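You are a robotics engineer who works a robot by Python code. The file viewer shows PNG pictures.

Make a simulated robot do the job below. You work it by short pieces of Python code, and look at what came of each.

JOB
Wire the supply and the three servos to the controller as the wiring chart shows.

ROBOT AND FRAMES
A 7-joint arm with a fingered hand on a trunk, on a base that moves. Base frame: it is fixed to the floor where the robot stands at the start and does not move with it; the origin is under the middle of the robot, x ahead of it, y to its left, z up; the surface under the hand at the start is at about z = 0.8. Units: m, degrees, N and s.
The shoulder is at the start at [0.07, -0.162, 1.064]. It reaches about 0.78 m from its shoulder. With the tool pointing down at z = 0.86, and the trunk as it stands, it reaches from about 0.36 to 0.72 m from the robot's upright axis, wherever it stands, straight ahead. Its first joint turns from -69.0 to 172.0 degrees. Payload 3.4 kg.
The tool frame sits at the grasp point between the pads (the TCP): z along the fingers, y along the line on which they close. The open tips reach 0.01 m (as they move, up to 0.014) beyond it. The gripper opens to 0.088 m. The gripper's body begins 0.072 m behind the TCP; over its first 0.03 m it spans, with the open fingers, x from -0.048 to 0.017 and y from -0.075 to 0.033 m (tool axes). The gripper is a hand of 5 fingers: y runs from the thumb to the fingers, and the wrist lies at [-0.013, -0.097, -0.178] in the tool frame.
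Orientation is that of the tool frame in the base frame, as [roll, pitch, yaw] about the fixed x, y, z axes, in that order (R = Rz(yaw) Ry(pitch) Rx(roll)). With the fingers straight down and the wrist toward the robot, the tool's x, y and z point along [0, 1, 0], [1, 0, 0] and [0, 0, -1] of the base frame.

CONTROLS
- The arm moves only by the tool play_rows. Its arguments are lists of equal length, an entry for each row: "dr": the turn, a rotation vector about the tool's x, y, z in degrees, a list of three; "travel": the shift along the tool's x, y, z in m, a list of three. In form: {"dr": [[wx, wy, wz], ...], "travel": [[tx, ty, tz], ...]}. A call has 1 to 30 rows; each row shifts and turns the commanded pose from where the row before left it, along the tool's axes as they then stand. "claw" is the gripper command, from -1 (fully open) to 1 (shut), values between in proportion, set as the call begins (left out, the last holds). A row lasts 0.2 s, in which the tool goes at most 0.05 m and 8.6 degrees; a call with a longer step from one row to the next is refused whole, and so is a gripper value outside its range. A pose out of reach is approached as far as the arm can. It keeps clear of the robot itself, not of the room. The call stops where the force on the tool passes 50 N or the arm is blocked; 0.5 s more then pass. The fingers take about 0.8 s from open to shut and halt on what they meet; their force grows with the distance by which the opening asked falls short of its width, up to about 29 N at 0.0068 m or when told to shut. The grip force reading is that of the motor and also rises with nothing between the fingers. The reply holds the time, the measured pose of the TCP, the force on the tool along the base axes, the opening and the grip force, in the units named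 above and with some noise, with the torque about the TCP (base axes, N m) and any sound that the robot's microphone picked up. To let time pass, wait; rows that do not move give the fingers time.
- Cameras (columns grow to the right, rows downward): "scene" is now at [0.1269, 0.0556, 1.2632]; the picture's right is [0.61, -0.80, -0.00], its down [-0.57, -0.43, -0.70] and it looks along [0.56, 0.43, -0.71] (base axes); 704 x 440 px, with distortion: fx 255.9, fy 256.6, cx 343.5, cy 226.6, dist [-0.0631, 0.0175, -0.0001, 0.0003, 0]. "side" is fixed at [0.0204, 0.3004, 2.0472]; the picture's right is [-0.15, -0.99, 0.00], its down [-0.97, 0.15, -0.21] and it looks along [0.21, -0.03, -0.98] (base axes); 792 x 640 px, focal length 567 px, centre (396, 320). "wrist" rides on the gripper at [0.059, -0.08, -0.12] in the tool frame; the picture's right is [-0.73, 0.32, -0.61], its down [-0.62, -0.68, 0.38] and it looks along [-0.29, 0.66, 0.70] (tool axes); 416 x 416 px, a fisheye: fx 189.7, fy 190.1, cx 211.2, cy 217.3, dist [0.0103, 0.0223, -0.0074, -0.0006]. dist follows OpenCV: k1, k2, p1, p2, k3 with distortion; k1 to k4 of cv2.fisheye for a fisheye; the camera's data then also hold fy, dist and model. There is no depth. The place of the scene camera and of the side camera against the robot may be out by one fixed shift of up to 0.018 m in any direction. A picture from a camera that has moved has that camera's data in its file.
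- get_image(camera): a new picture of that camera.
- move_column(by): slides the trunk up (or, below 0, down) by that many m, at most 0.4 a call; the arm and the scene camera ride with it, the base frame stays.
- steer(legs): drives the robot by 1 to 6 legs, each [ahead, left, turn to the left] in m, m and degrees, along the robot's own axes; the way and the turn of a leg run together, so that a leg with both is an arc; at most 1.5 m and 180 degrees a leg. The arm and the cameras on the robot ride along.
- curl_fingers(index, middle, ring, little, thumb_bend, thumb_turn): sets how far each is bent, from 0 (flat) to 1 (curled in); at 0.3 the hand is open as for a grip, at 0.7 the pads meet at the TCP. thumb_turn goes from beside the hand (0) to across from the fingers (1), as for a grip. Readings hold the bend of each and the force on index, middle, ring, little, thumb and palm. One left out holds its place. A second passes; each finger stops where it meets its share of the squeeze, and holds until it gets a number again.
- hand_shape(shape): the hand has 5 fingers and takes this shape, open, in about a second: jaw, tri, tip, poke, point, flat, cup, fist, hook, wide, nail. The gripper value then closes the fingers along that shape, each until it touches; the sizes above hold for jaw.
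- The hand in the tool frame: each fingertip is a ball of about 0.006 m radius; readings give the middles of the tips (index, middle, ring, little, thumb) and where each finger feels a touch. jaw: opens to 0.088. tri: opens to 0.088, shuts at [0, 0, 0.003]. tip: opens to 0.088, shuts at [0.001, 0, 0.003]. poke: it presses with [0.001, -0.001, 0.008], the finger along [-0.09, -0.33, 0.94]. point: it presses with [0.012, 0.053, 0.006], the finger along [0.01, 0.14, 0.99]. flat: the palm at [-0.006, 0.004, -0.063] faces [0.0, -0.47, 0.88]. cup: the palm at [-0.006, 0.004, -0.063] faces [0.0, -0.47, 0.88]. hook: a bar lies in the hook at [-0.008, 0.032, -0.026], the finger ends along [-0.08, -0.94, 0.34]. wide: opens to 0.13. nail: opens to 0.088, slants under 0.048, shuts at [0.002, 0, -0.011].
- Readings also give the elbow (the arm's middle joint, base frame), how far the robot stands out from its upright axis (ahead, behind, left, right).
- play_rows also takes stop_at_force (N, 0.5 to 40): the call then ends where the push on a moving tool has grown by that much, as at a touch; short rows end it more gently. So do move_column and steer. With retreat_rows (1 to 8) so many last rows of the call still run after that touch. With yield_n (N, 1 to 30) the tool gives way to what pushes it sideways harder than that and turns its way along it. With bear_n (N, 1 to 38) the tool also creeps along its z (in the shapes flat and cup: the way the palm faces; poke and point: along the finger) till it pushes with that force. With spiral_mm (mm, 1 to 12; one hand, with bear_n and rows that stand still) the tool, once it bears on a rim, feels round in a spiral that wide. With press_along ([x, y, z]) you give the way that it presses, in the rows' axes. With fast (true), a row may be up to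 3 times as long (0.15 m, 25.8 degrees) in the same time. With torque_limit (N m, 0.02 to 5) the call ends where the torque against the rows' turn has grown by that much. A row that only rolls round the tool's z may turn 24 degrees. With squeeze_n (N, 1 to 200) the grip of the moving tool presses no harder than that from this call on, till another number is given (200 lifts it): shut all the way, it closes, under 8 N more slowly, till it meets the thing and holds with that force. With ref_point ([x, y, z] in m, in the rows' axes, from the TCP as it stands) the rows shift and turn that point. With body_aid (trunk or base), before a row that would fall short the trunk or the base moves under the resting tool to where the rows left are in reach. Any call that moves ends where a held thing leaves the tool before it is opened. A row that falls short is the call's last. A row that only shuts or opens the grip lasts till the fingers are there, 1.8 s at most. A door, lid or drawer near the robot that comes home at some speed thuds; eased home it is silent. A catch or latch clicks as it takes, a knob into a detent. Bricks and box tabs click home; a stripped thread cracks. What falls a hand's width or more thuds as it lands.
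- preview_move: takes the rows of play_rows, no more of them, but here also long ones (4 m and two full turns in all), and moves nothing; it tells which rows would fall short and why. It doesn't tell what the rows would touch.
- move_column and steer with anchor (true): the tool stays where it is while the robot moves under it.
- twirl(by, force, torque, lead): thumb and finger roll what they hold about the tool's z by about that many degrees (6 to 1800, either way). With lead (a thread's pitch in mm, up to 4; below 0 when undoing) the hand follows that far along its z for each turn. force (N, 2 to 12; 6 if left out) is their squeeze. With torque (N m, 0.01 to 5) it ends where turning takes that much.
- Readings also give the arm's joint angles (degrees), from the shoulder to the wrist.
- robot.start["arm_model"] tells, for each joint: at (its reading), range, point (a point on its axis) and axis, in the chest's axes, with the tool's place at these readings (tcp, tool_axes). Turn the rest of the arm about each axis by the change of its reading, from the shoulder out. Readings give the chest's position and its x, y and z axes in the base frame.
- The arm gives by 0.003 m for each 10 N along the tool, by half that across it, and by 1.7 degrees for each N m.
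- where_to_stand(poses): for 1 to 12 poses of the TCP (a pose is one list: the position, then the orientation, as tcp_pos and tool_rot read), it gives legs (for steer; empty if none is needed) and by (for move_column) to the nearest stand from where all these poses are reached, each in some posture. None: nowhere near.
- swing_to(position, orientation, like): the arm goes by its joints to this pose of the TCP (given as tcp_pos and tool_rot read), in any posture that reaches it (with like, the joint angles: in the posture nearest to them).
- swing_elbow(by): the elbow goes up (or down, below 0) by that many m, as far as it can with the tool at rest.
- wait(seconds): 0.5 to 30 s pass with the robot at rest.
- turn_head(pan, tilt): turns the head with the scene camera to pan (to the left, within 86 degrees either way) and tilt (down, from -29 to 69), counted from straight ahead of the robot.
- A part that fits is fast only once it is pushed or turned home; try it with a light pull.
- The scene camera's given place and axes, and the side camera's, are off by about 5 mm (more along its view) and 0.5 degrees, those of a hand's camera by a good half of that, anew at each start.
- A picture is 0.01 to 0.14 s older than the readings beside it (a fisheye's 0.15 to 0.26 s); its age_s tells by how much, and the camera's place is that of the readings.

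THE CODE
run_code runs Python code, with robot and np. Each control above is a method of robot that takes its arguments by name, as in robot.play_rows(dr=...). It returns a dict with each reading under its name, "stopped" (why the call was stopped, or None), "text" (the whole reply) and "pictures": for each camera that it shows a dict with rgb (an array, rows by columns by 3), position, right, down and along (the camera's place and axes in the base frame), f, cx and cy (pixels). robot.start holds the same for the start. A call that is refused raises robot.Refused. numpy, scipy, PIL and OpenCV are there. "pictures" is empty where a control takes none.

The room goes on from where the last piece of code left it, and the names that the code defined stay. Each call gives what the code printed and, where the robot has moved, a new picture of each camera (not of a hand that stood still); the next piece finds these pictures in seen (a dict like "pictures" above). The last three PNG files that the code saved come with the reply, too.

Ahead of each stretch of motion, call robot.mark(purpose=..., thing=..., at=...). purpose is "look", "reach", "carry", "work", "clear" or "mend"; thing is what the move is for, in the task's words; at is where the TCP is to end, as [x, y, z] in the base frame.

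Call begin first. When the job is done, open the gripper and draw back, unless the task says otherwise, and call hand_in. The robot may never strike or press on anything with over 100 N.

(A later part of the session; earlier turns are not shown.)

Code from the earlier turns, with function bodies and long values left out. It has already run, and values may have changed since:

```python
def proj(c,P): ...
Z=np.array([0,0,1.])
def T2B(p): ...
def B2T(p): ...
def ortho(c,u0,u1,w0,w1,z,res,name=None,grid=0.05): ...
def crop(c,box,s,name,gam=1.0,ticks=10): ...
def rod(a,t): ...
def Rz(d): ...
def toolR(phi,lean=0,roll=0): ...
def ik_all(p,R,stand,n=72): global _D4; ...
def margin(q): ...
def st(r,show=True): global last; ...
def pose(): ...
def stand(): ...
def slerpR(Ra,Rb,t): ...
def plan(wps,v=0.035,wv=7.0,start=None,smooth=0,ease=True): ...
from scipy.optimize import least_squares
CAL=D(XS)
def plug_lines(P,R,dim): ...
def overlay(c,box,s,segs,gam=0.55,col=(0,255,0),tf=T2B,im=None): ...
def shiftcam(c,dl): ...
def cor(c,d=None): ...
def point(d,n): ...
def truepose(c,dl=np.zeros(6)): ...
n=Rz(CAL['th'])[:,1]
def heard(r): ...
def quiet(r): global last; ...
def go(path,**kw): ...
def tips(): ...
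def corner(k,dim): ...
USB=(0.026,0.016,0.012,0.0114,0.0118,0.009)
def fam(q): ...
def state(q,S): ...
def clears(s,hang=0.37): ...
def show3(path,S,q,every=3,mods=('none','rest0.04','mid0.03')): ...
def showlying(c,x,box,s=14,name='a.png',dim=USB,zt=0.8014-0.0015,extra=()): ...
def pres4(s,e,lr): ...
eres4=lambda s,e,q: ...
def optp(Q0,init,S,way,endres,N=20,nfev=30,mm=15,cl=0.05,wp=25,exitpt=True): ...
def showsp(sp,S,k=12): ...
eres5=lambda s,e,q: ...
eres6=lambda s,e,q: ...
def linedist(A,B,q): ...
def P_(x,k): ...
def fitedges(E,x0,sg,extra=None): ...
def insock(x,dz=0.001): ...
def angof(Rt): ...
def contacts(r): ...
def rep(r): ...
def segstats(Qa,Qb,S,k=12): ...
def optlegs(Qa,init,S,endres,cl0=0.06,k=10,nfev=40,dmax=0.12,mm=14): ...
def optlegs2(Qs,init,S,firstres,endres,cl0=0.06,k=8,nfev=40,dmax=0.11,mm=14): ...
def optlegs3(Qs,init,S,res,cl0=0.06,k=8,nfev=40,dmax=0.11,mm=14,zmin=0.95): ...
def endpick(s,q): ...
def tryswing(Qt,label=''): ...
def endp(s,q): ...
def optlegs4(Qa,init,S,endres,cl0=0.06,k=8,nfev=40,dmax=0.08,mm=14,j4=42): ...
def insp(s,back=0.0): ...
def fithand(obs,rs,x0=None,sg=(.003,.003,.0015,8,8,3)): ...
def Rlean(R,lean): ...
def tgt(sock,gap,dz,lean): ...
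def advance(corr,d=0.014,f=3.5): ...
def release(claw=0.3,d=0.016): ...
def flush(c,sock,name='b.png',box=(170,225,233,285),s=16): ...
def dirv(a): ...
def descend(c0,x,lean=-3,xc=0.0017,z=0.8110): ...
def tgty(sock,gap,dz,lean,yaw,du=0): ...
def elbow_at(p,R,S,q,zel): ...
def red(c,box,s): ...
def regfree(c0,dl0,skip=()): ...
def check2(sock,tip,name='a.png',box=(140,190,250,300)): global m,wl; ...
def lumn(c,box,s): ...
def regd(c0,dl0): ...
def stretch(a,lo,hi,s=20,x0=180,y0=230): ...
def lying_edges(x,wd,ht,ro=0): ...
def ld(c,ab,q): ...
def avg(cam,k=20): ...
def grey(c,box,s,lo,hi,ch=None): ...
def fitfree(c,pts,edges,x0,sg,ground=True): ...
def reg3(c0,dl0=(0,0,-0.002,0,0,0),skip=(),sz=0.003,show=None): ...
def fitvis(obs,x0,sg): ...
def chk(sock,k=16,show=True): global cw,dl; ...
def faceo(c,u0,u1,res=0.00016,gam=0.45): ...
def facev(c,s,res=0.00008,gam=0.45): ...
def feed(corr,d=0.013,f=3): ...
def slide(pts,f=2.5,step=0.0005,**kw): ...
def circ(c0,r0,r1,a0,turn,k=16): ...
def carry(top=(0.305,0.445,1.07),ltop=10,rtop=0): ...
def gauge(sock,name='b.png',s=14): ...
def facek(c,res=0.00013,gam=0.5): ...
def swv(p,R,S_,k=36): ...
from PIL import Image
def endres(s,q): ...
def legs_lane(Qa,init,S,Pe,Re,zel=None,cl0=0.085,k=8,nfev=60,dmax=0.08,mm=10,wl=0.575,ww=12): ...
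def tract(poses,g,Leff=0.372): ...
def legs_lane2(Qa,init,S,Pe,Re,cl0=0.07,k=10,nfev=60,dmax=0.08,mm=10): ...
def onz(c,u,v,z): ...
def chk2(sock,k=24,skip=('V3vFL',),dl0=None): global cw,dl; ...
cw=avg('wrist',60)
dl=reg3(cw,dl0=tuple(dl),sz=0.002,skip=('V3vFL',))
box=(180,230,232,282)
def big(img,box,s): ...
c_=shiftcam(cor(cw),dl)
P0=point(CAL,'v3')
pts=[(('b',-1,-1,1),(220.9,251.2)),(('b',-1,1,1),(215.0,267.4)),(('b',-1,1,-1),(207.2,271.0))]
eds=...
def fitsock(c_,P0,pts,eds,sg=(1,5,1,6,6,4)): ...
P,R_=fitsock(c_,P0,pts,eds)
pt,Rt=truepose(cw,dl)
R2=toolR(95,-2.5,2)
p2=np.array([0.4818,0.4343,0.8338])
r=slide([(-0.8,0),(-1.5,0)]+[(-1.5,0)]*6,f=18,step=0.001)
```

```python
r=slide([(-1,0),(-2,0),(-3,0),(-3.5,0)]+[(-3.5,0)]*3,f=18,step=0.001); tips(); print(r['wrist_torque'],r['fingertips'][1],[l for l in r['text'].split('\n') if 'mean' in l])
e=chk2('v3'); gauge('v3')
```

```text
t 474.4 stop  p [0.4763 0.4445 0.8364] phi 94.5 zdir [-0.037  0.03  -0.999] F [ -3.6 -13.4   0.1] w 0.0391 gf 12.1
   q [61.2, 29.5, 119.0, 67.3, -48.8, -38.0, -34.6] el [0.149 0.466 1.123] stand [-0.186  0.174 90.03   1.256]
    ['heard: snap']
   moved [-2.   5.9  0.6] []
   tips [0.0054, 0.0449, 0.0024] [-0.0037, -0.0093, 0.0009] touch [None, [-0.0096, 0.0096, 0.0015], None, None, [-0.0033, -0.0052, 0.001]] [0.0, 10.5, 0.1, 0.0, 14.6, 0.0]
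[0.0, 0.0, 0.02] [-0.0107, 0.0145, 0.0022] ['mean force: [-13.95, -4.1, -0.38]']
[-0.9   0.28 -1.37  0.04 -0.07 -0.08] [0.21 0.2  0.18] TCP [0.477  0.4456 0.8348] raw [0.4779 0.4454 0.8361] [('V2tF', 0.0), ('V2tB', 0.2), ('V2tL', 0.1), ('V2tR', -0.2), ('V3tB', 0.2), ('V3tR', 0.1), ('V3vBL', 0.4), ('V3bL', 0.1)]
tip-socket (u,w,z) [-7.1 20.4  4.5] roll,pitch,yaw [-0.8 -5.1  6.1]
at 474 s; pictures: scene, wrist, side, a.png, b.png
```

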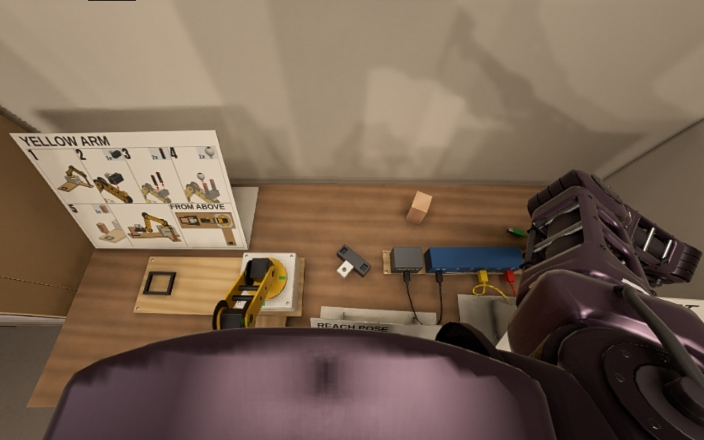

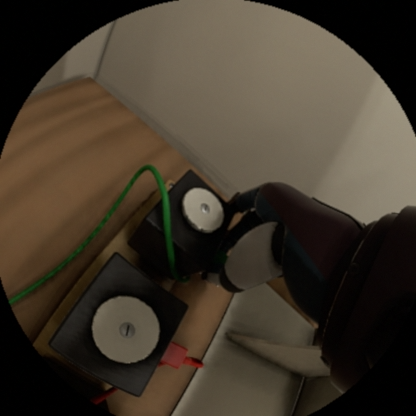

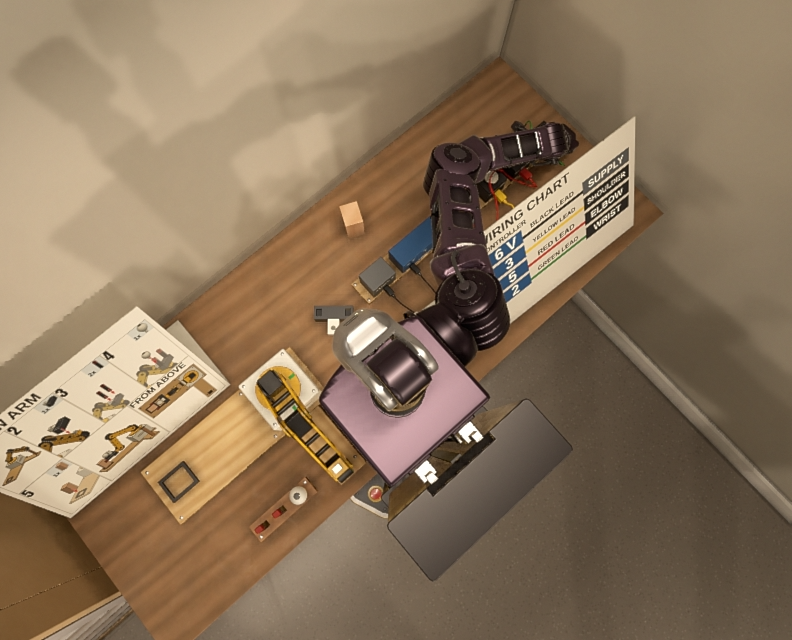

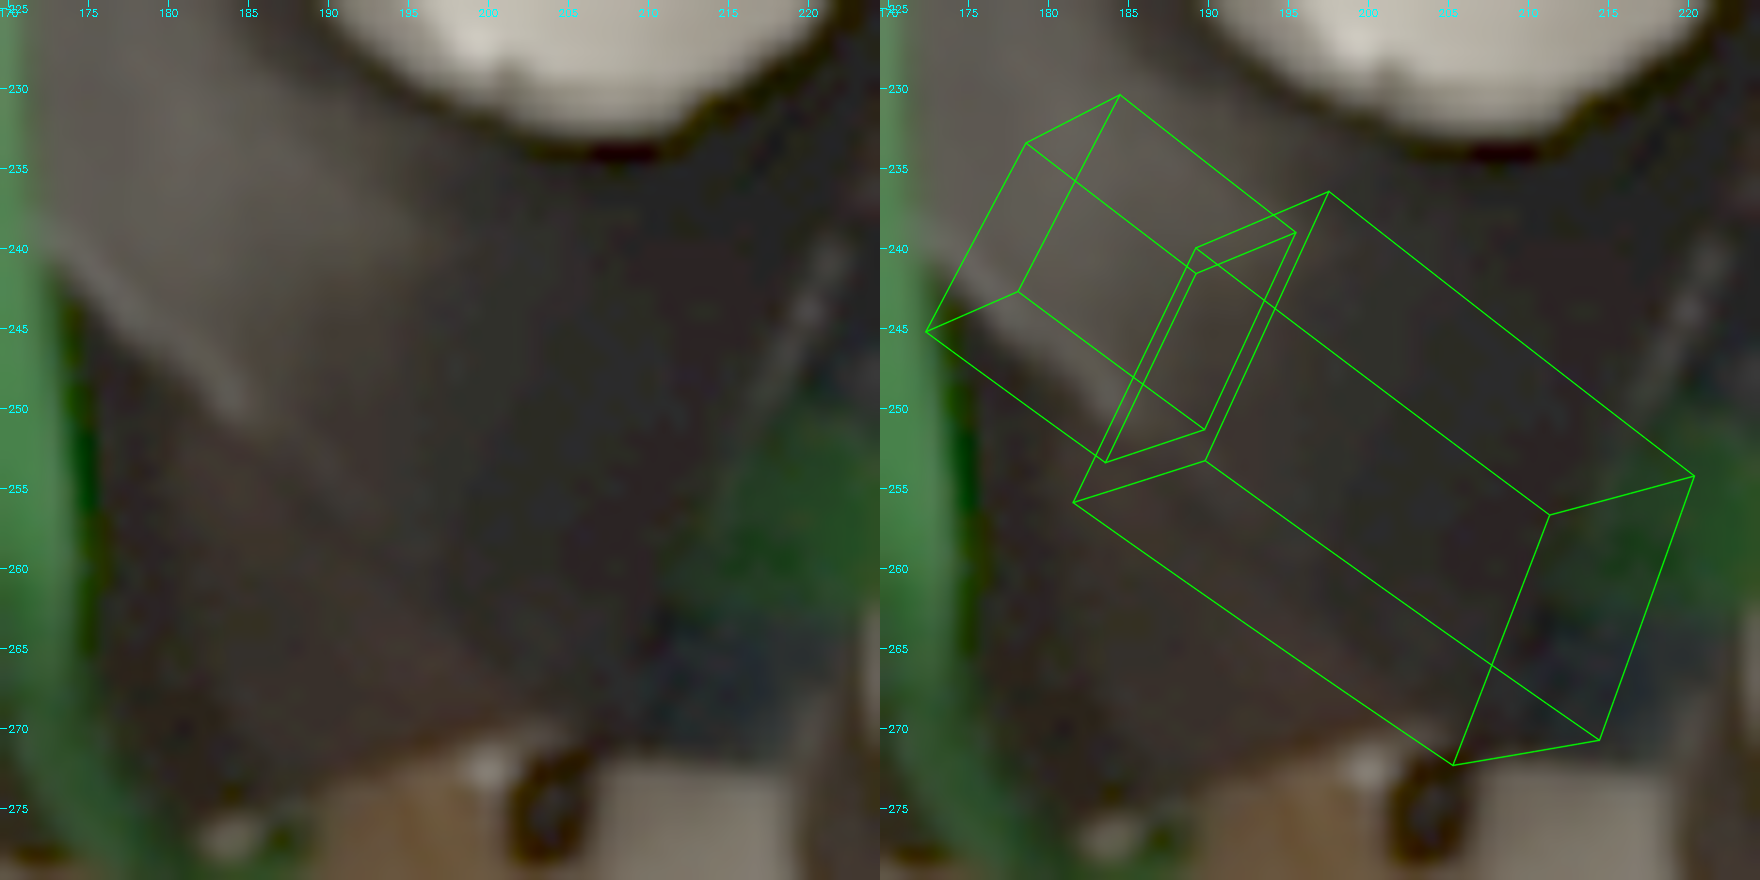

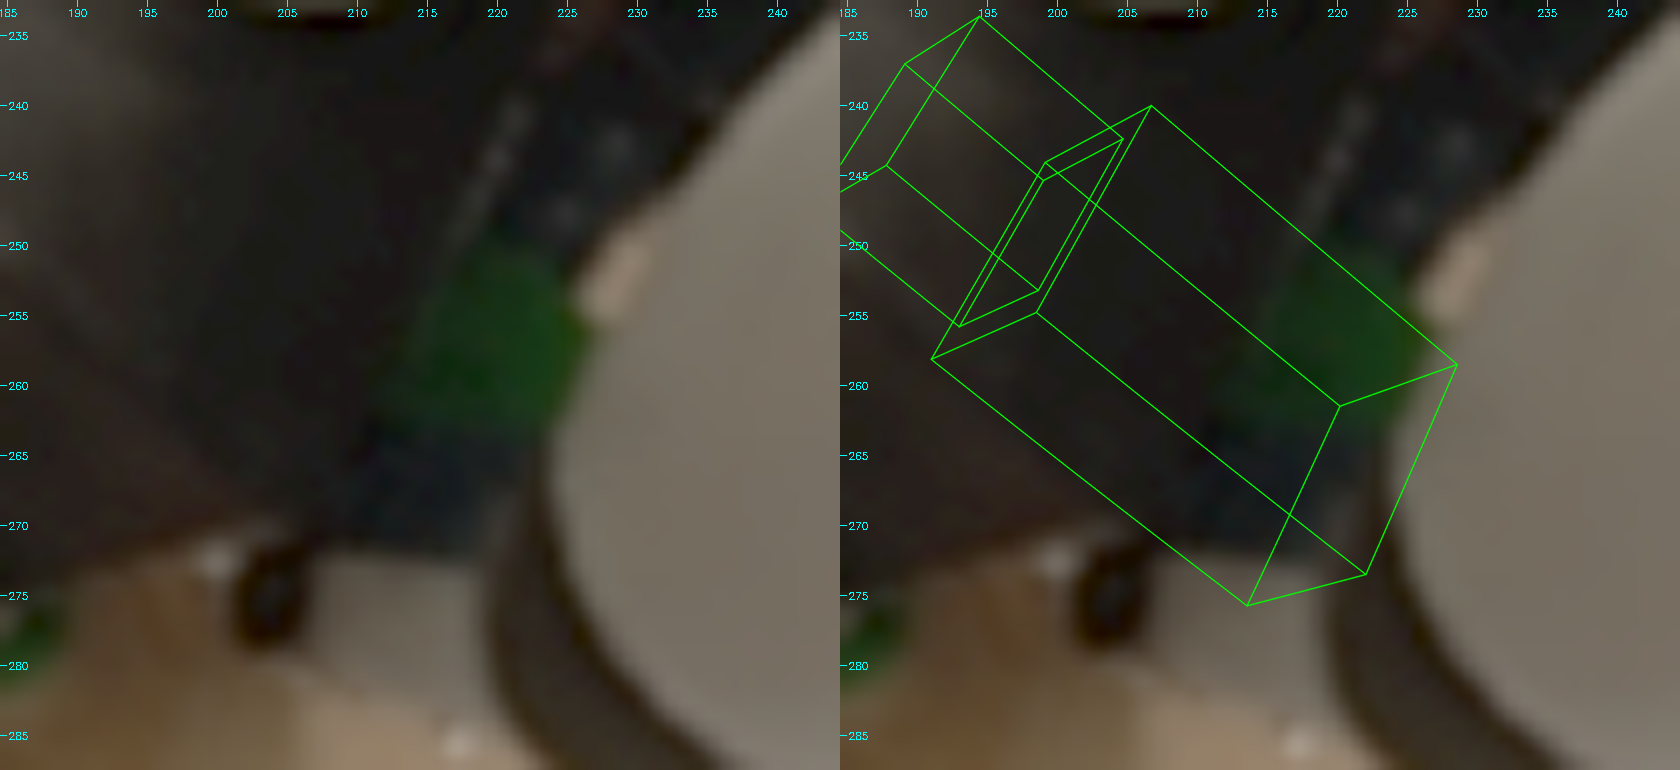

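```python
p,R=pose()
robot.mark(purpose='clear',thing='green lead plug in the WRIST servo',at=T2B(p-n*0.02+Z*0.012).tolist())
r=go([(p,R),(p-n*0.003,R),(p-n*0.0065,R)]); print(B2T(np.array(r['wrist_force'])).round(1))
p,R=pose(); R2=toolR(92,1,2)
r=go([(p,R),(p-n*0.002,R),(p-n*0.007+Z*0.001,slerpR(R,R2,0.3)),(p-n*0.013+Z*0.005,slerpR(R,R2,0.7)),(p-n*0.016+Z*0.010,R2)],claw=-0.5); tips()
e=chk2('v3',40); gauge('v3')
crop(cw,(90,140,300,370),6,'c.png',gam=0.42,ticks=10)
```

```text
t 475.2 stop  p [0.4756 0.4439 0.8354] phi 94.7 zdir [-0.033  0.038 -0.999] F [-3.2 -7.5 -0.2] w 0.0389 gf 12.8
   q [60.9, 29.5, 118.9, 67.9, -47.5, -38.7, -35.5] el [0.146 0.465 1.118] stand [-0.186  0.177 90.071  1.256]
[-3.2 -7.5 -0.2]
t 476.4 stop  p [0.4762 0.4333 0.8446] phi 92.4 zdir [-0.04  -0.014 -0.999] F [-0.4 -0.1 -0.6] w 0.0722 gf 0.1
   q [62.5, 29.0, 117.6, 70.3, -52.8, -38.5, -32.0] el [0.147 0.47  1.126] stand [-0.187  0.178 90.046  1.256]
   tips [0.0071, 0.0463, 0.0034] [-0.0007, -0.0385, 0.0024] touch None [0.0, 0.0, 0.0, 0.0, 0.1, 0.1]
[-1.87  0.84 -1.54  0.06 -0.29 -0.  ] [0.33 0.22 0.2 ] TCP [0.4771 0.4344 0.8441] raw [0.4783 0.4334 0.8453] [('V2tF', 0.1), ('V2tB', 0.1), ('V2tL', 0.2), ('V2tR', -0.3), ('V3tB', 0.3), ('V3tL', -0.3), ('V3tR', 0.2), ('V3vBL', 0.6), ('V3bL', 0.4)]
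tip-socket (u,w,z) [-6.   9.2 12.5] roll,pitch,yaw [-0.7 -2.4  3.9]
at 477 s; pictures: scene, wrist, side, a.png, b.png, c.png
```

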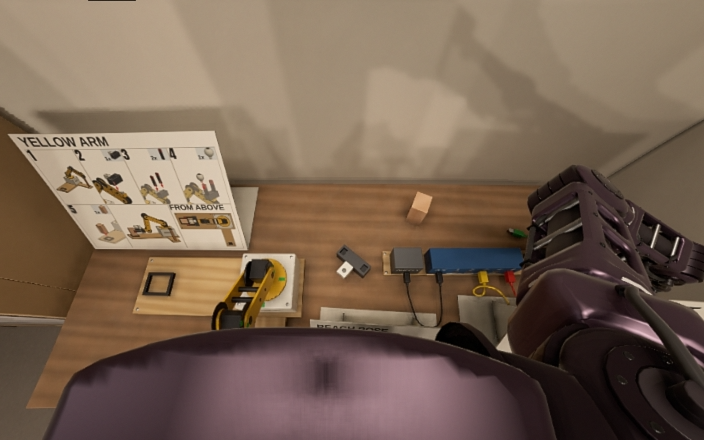

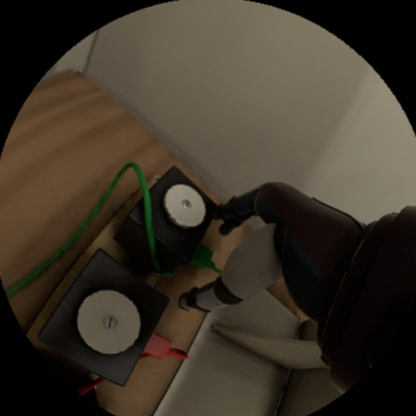

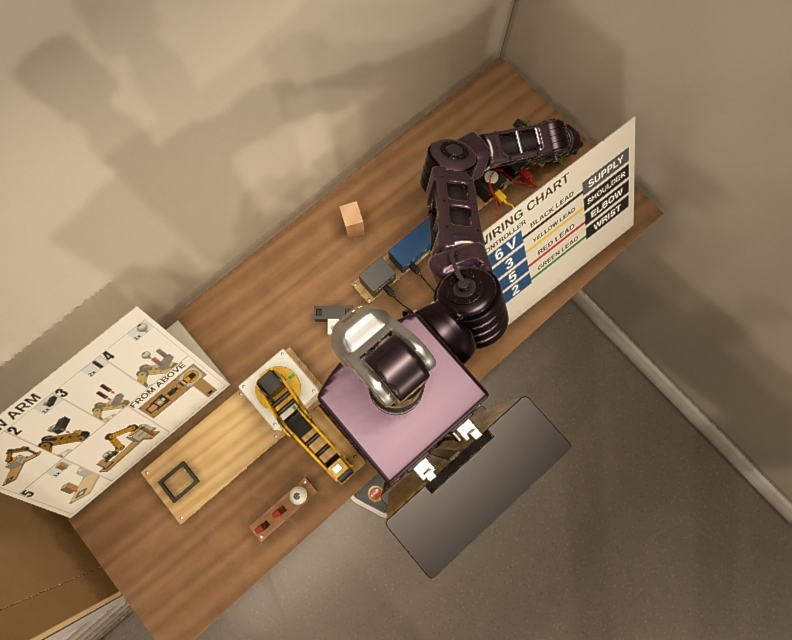

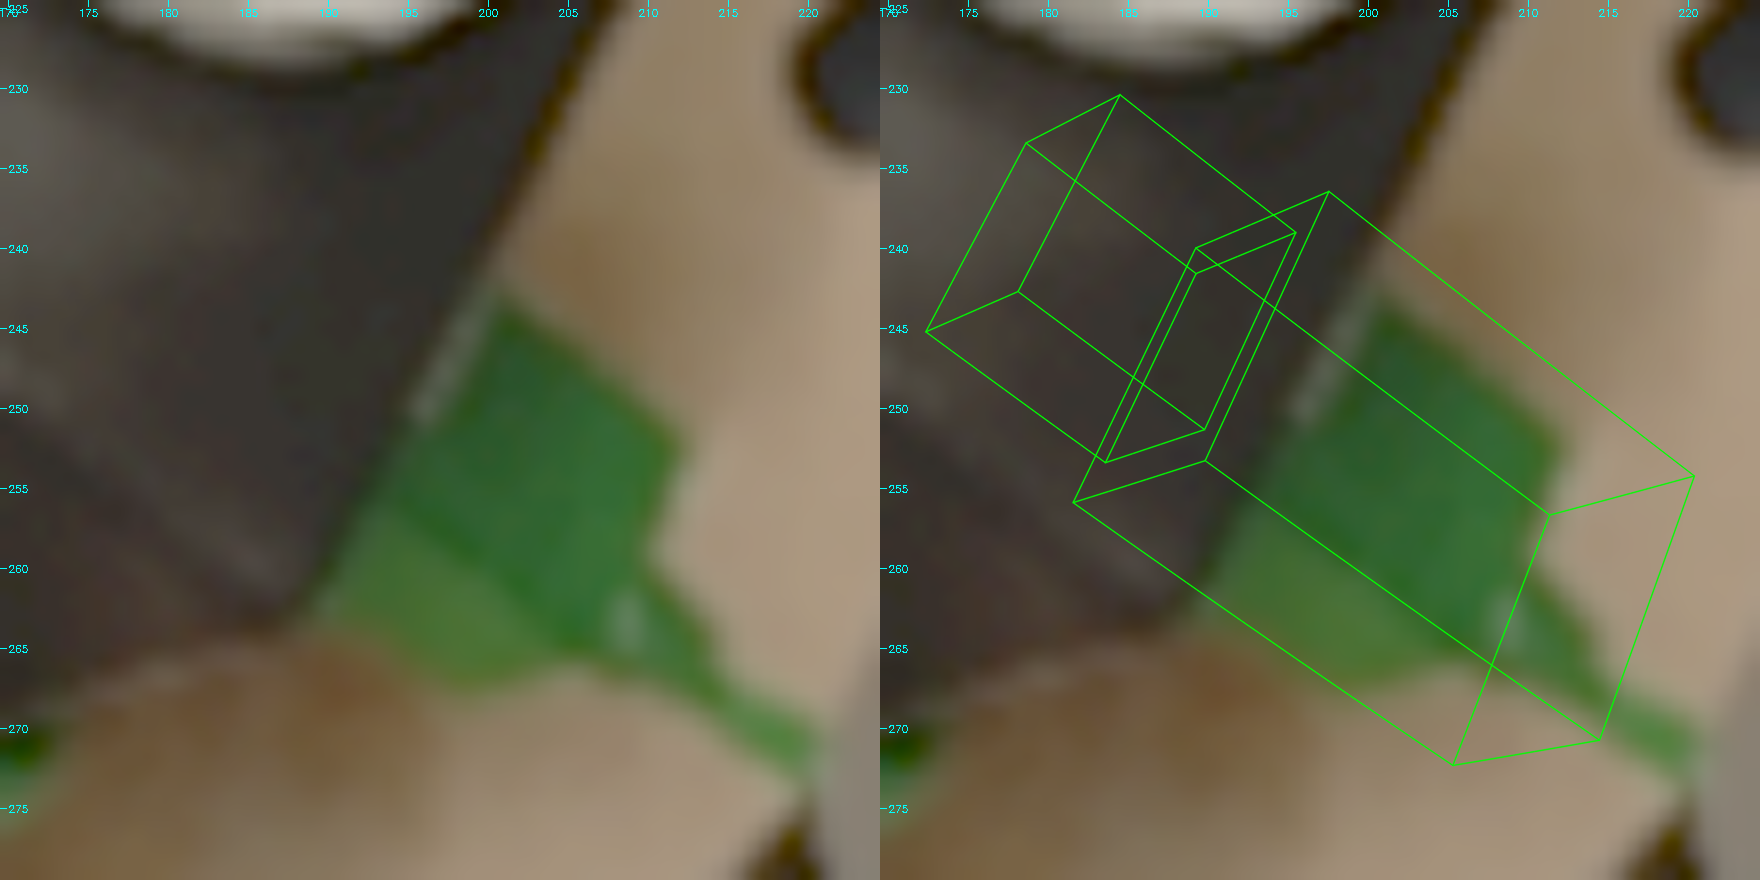

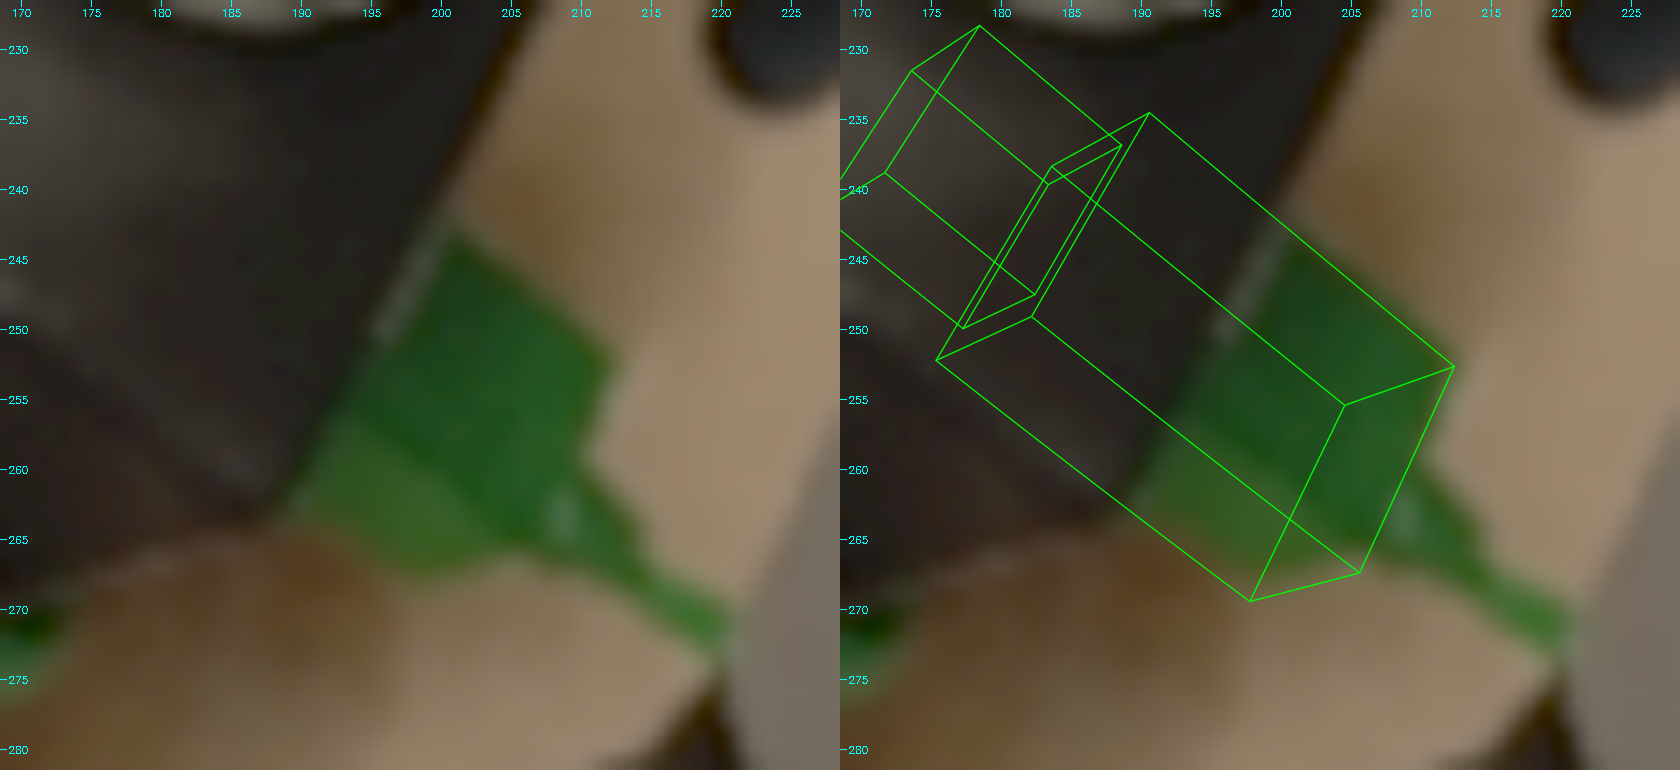

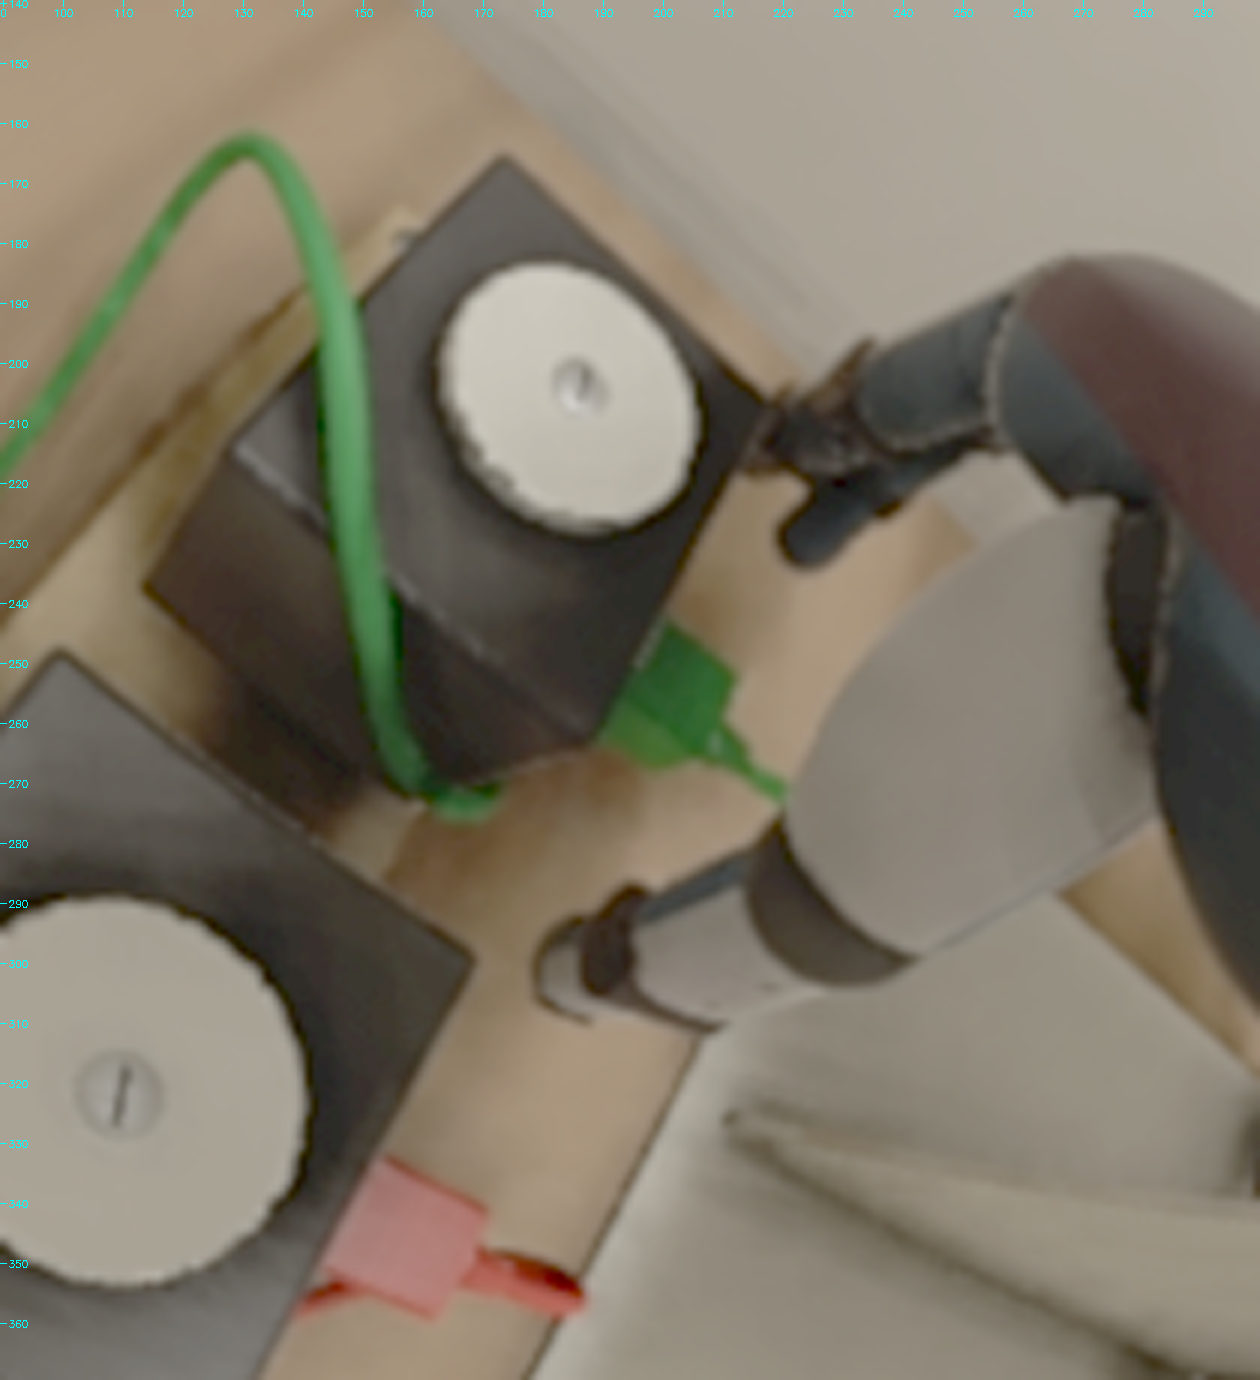

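```python
cc=avg('scene',16); Image.fromarray(ortho(cor(cc),0.15,0.4,0.48,0.66,0.807,0.00025)).save('a.png')
Pk2=point(CAL,'k2'); print(Pk2)
Pv=Pk2-n*0.02+Z*0.003
for su in (-0.185,-0.23,-0.27,-0.31):
  for z in (1.21,1.256):
    S_=(su,0.178,90,z)
    for nm,P_,R in (('k2',Pv,toolR(89,-2,2)),('g2',np.array([0.275,0.56,0.812]),toolR(160,-2,3))):
        out=[s_ for s_ in ik_all(P_,R,S_,48) if margin(s_['q'])>3 and fam(s_['q'])=='La' and s_['q'][2]>85]
        print(su,z,nm,' | '.join('j2 %d j3 %d j4 %d j6 %d m%d r%.3f s%.2f'%(s_['q'][1],s_['q'][2],s_['q'][3],s_['q'][5],margin(s_['q']),*clears(state(s_['q'],S_))[:2]) for s_ in sorted(out,key=lambda s:s['q'][2])[::3]))
```

```text
[0.1228 0.449  0.8297]
-0.185 1.21 k2 
-0.185 1.21 g2 j2 3 j3 113 j4 96 j6 -76 m4 r0.079 s0.14 | j2 11 j3 128 j4 96 j6 -66 m14 r0.091 s0.16 | j2 22 j3 141 j4 96 j6 -54 m5 r0.086 s0.18
-0.185 1.256 k2 
-0.185 1.256 g2 j2 0 j3 100 j4 88 j6 -76 m4 r0.072 s0.12 | j2 5 j3 117 j4 88 j6 -71 m9 r0.087 s0.14 | j2 13 j3 132 j4 88 j6 -62 m14 r0.087 s0.16
-0.23 1.21 k2 j2 -18 j3 138 j4 134 j6 -41 m4 r0.047 s0.12
-0.23 1.21 g2 j2 10 j3 109 j4 86 j6 -77 m3 r0.088 s0.15 | j2 17 j3 123 j4 86 j6 -67 m13 r0.088 s0.17 | j2 26 j3 136 j4 86 j6 -56 m10 r0.084 s0.18
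-0.23 1.256 k2 j2 -16 j3 141 j4 126 j6 -38 m5 r0.047 s0.12
-0.23 1.256 g2 j2 8 j3 86 j4 78 j6 -77 m3 r0.056 s0.12 | j2 9 j3 102 j4 78 j6 -74 m6 r0.073 s0.13 | j2 14 j3 118 j4 78 j6 -68 m12 r0.083 s0.15 | j2 21 j3 133 j4 78 j6 -59 m13 r0.083 s0.17
-0.27 1.21 k2 j2 -17 j3 125 j4 130 j6 -46 m5 r0.047 s0.12 | j2 -4 j3 140 j4 130 j6 -41 m6 r0.047 s0.13
-0.27 1.21 g2 j2 17 j3 105 j4 75 j6 -76 m4 r0.081 s0.15 | j2 22 j3 119 j4 75 j6 -68 m12 r0.084 s0.17 | j2 29 j3 133 j4 75 j6 -57 m13 r0.081 s0.19
-0.27 1.256 k2 j2 -19 j3 123 j4 122 j6 -44 m3 r0.047 s0.10 | j2 -7 j3 140 j4 122 j6 -39 m6 r0.047 s0.13
-0.27 1.256 g2 j2 16 j3 88 j4 66 j6 -74 m6 r0.048 s0.14 | j2 18 j3 104 j4 66 j6 -71 m9 r0.064 s0.15 | j2 22 j3 119 j4 66 j6 -65 m15 r0.074 s0.16 | j2 29 j3 135 j4 66 j6 -56 m11 r0.077 s0.18
-0.31 1.21 k2 j2 -19 j3 89 j4 125 j6 -68 m3 r0.019 s0.08 | j2 -16 j3 108 j4 125 j6 -56 m6 r0.047 s0.10 | j2 -8 j3 124 j4 125 j6 -46 m14 r0.047 s0.13 | j2 3 j3 138 j4 125 j6 -40 m8 r0.047 s0.15
-0.31 1.21 g2 j2 24 j3 91 j4 62 j6 -77 m3 r0.061 s0.16 | j2 26 j3 106 j4 62 j6 -72 m8 r0.069 s0.17 | j2 30 j3 121 j4 62 j6 -64 m16 r0.072 s0.18 | j2 37 j3 135 j4 62 j6 -54 m11 r0.069 s0.19
-0.31 1.256 k2 j2 -19 j3 98 j4 117 j6 -57 m3 r0.047 s0.08 | j2 -14 j3 117 j4 117 j6 -47 m8 r0.047 s0.10 | j2 -3 j3 133 j4 117 j6 -40 m13 r0.047 s0.13
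-0.31 1.256 g2 j2 26 j3 85 j4 51 j6 -69 m11 r0.029 s0.16 | j2 27 j3 101 j4 51 j6 -67 m13 r0.043 s0.16 | j2 30 j3 117 j4 51 j6 -62 m18 r0.054 s0.17 | j2 35 j3 133 j4 51 j6 -55 m13 r0.061 s0.18
at 477 s; pictures: a.png
```

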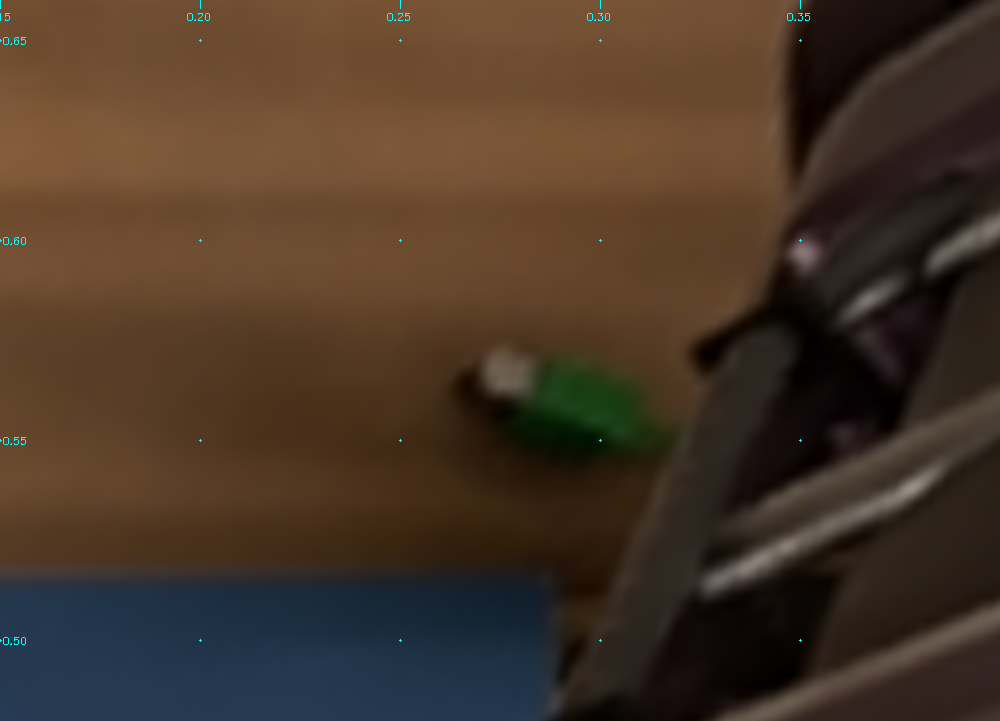

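```python
S=stand(); qn=np.array(last['joint angles']); p0,R0n=pose()
Pg=np.array([0.293,0.558,0.812]); Rg=toolR(158,-2,3)
for su,dzc in ((-0.315,0.0),(-0.325,0.04),(-0.335,0.05)):
    print('== stand',su,'trunk',round(S[3]-dzc,3))
    lift=plan([(p0+np.array([0,-0.001,0.03]),toolR(92,4,2)),(p0+np.array([-0.003,0.015,0.075]),toolR(96,6,2)),((0.45,0.545,0.925+dzc),toolR(130,2,0))],smooth=6,v=0.03)
    q1=show3(lift,S,qn,every=0,mods=('none',))[0]
    S2=(su,S[1],S[2],S[3]-dzc); p1=lift[-1][0]+np.array([su-S[0],0,-dzc])
    dn=plan([(Pg+Z*0.06,Rg),(Pg,Rg)],start=(p1,lift[-1][1]),smooth=5,v=0.025)
    q2=show3(dn,S2,q1,every=0,mods=('none',))[0]
    car=plan([(Pg+np.array([0.005,0,0.06]),toolR(156,0,0)),((0.33,0.52,1.02),toolR(125,4,0)),((0.30,0.43,1.02),toolR(100,8,0)),((0.17,0.42,0.92),toolR(90,6,2)),((0.125,0.418,0.88),toolR(89,4,2)),((0.125,0.42,0.833),toolR(89,0,2))],start=(Pg,Rg),smooth=6)
    q3=show3(car,S2,q2,every=0,mods=('none',))[0]
```

```text
== stand -0.315 trunk 1.256
none min room 0.036 self 0.174 lead 0.061 0.107 at [0 6 1 8] margin 24 at 8 err 0.000 end [ 71.  24. 105.  73. -42. -57. -65.] [0.12 0.5  1.16]
none min room 0.035 self 0.174 lead 0.189 0.107 at [7 0 0 0] margin 12 at 4 err 0.000 end [ 53.  35. 115.  42. -33. -59. -82.] [0.04 0.43 1.1 ]
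none min room 0.018 self 0.108 lead 0.024 0.107 at [14 18 14 10] margin 11 at 17 err 0.000 end [ 62. -12. 120. 117. -26. -46. -39.] [-0.19  0.51  1.1 ]
== stand -0.325 trunk 1.216
none min room 0.036 self 0.174 lead 0.061 0.107 at [0 0 1 8] margin 21 at 8 err 0.000 end [ 76.  24. 102.  78. -47. -60. -65.] [0.12 0.51 1.19]
none min room 0.046 self 0.178 lead 0.193 0.107 at [7 0 0 0] margin 9 at 4 err 0.000 end [ 59.  35. 113.  49. -37. -64. -83.] [0.03 0.45 1.09]
none min room 0.018 self 0.114 lead 0.024 0.107 at [14 18 14 10] margin 10 at 2 err 0.000 end [ 64. -11. 115. 122. -31. -52. -39.] [-0.2   0.52  1.07]
== stand -0.335 trunk 1.206
none min room 0.036 self 0.174 lead 0.061 0.107 at [0 0 1 3] margin 20 at 8 err 0.000 end [ 78.  24. 101.  78. -48. -61. -65.] [0.12 0.51 1.19]
none min room 0.043 self 0.179 lead 0.198 0.107 at [7 0 0 0] margin 9 at 4 err 0.000 end [ 60.  37. 113.  46. -39. -64. -81.] [0.03 0.44 1.08]
none min room 0.018 self 0.118 lead 0.024 0.107 at [14 18 14 10] margin 11 at 2 err 0.000 end [ 65.  -9. 114. 122. -33. -53. -39.] [-0.2   0.52  1.07]
at 477 s; pictures: none, as the robot has not moved
```

```python
lift=plan([(p0+np.array([0,-0.002,0.032]),toolR(92,4,2)),(p0+np.array([-0.003,0.012,0.08]),toolR(96,6,2)),((0.44,0.548,0.93),toolR(135,2,-2))],smooth=6,v=0.03)
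show3(lift,S,qn,every=0,mods=('none',))
robot.mark(purpose='reach',thing='the other plug of the green lead',at=T2B(Pg).tolist())
r=go(lift)
if not r['stopped']:
    r=robot.steer(legs=[[0.0,float(stand()[0]+0.315),0.0]]); st(r); S=stand(); CURST=6
cw=avg('wrist',16); dl=reg3(cw,sz=0.002); c_=shiftcam(cor(cw),dl)
b=proj(c_,T2B(np.array([0.293,0.558,0.807]))[None])[0].astype(int); bx=(b[0]-28,b[1]-28,b[0]+28,b[1]+28)
crop(cw,bx,18,'a.png',gam=0.5,ticks=5)
```

```text
none min room 0.035 self 0.171 lead 0.059 0.107 at [0 9 1 9] margin 20 at 9 err 0.000 end [ 70.  22. 104.  77. -37. -61. -72.] [0.12 0.5  1.16]
t 479.2 stop  p [0.4397 0.5481 0.931 ] phi 134.7 zdir [ 0.052 -0.003 -0.999] F [-0.3 -0.3  0.8] w 0.0679 gf 0.0
   q [70.8, 21.8, 104.1, 78.6, -37.0, -61.3, -72.0] el [0.112 0.508 1.158] stand [-0.186  0.177 90.046  1.256]
t 481.1 stop None p [0.3137 0.5479 0.9301] phi 134.6 zdir [ 0.051 -0.007 -0.999] F [ 0.   0.  -0.8] w 0.0679 gf 0.1
   q [70.8, 21.8, 104.1, 78.5, -37.1, -61.2, -71.9] el [-0.015  0.507  1.16 ] stand [-0.31   0.177 90.058  1.258]
[-2.32  1.31 -0.29 -0.15 -0.15 -0.08] [0.4  0.5  0.51] TCP [0.3114 0.5496 0.9303] raw [0.3134 0.5487 0.9303] [('CtF', -0.2), ('CtB', -0.0), ('CtR', 0.1), ('CvBR', 0.2), ('CbB', 0.4), ('V1tF', -0.3), ('V1tB', -0.4), ('V1tL', -0.2), ('V1tR', -0.2), ('V1vFL', -0.2), ('V1vBL', -0.6), ('V1vBR', 0.6), ('V1bL', 0.1), ('V1bB', -0.0), ('V2tF', -0.1), ('V2tL', 0.4), ('V2tR', -0.0), ('V2vFL', -0.5), ('V3tF', -0.1), ('V3tL', 0.3), ('V3vFL', -0.5)]
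at 481 s; pictures: scene, wrist, side, a.png
```

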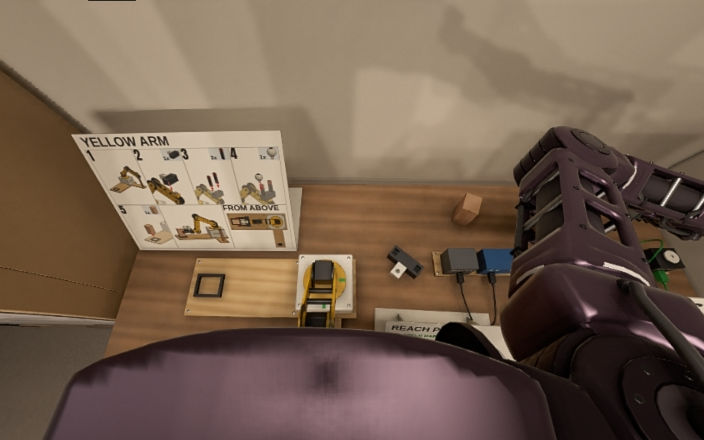

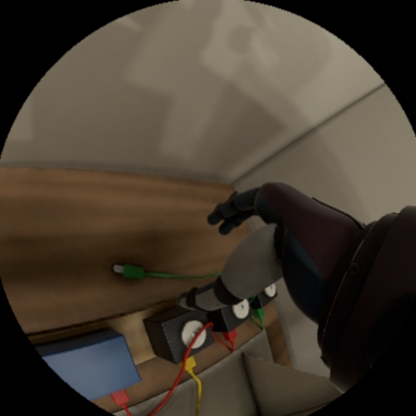

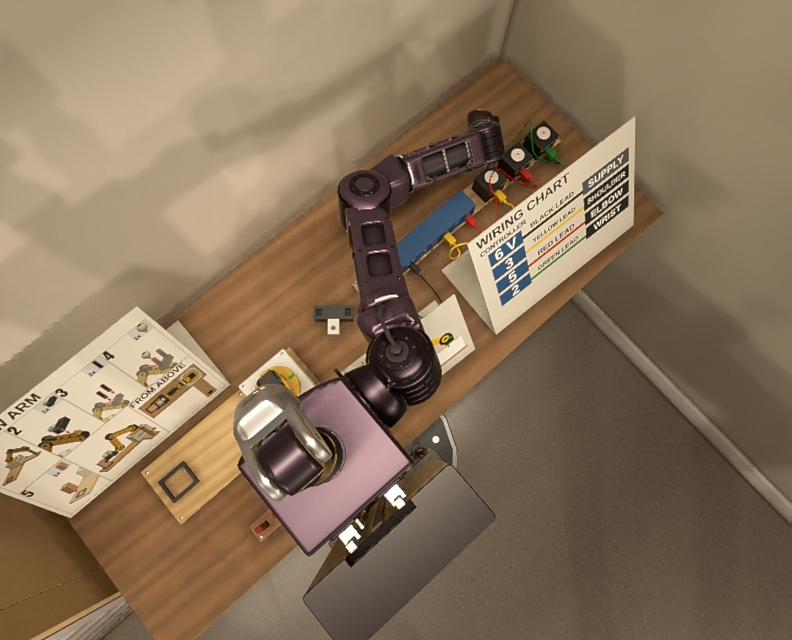

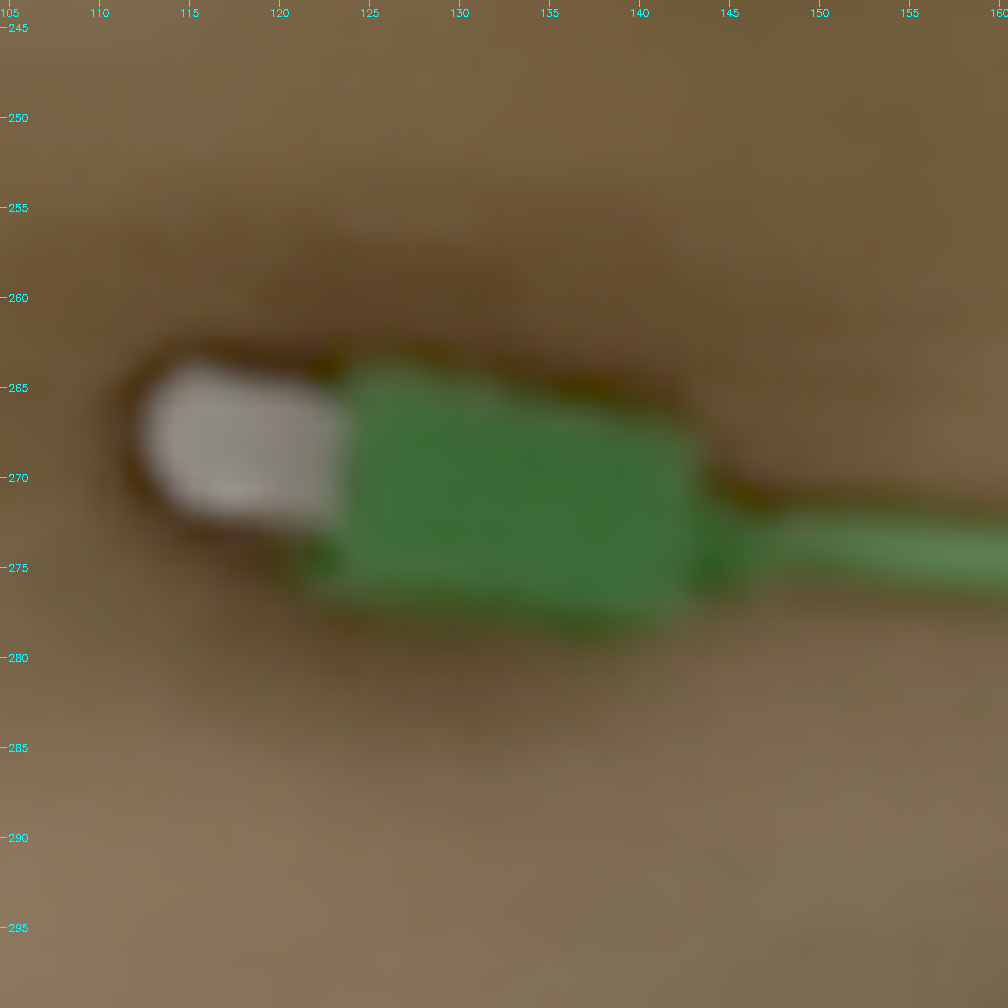

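```python
obs=[(('b',1,1,1),(123.6,275.8)),(('b',1,-1,1),(124.8,263.5)),(('b',-1,-1,1),(143.6,266.8)),(('b',-1,1,1),(142.2,278.6)),(('t',1,-1,1),(115.3,263.4)),(('t',1,1,1),(114.6,271.6)),(('b',1,1,-1),(120.2,276.8))]
xf,Rf=fitfree(c_,obs,[],np.array([0.293,0.558,0.8074,158,0,0]),np.array([.01,.01,.003,10,4,4]))
Image.fromarray(overlay(c_,bx,18,plug_lines(xf[:3],Rf,USB),gam=0.5)).save('a.png')
qn=np.array(last['joint angles']); pt,Rt=truepose(cw,dl)
Rg=toolR(xf[3],-4.5,2); Pg=np.array([xf[0],xf[1],0.8115])-Rg[:,0]*0.0035
pre=plan([(Pg+np.array([0.004,-0.001,0.07]),toolR(xf[3]-4,-3,0)),(Pg+Z*0.036,Rg)],start=(pt,Rt),v=0.025,smooth=8)
full=pre+plan([(Pg,Rg)],start=pre[-1],v=0.01)[1:]
show3(full,S,qn,every=0,mods=('none',))
cs=avg('side',12); crop(cs,(470,100,580,200),13,'b.png',gam=0.55,ticks=10)
```

```text
[0.2914 0.5596 0.8077] [160.4   2.2   0. ] +- [0.6 0.4 1.  1.2 2.6 2.8] cost 3.0 [-0.5 -0.2 -0.3 -1.  -0.1  0.   0.8  0.7  0.2 -0.9 -0.5  1.3  0.5 -0.  -0.2]
none min room 0.023 self 0.170 lead 0.195 0.107 at [10  0  3  0] margin 10 at 3 err 0.000 end [ 50.  37. 115.  37. -30. -61. -82.] [0.06 0.42 1.1 ]
at 481 s; pictures: a.png, b.png
```

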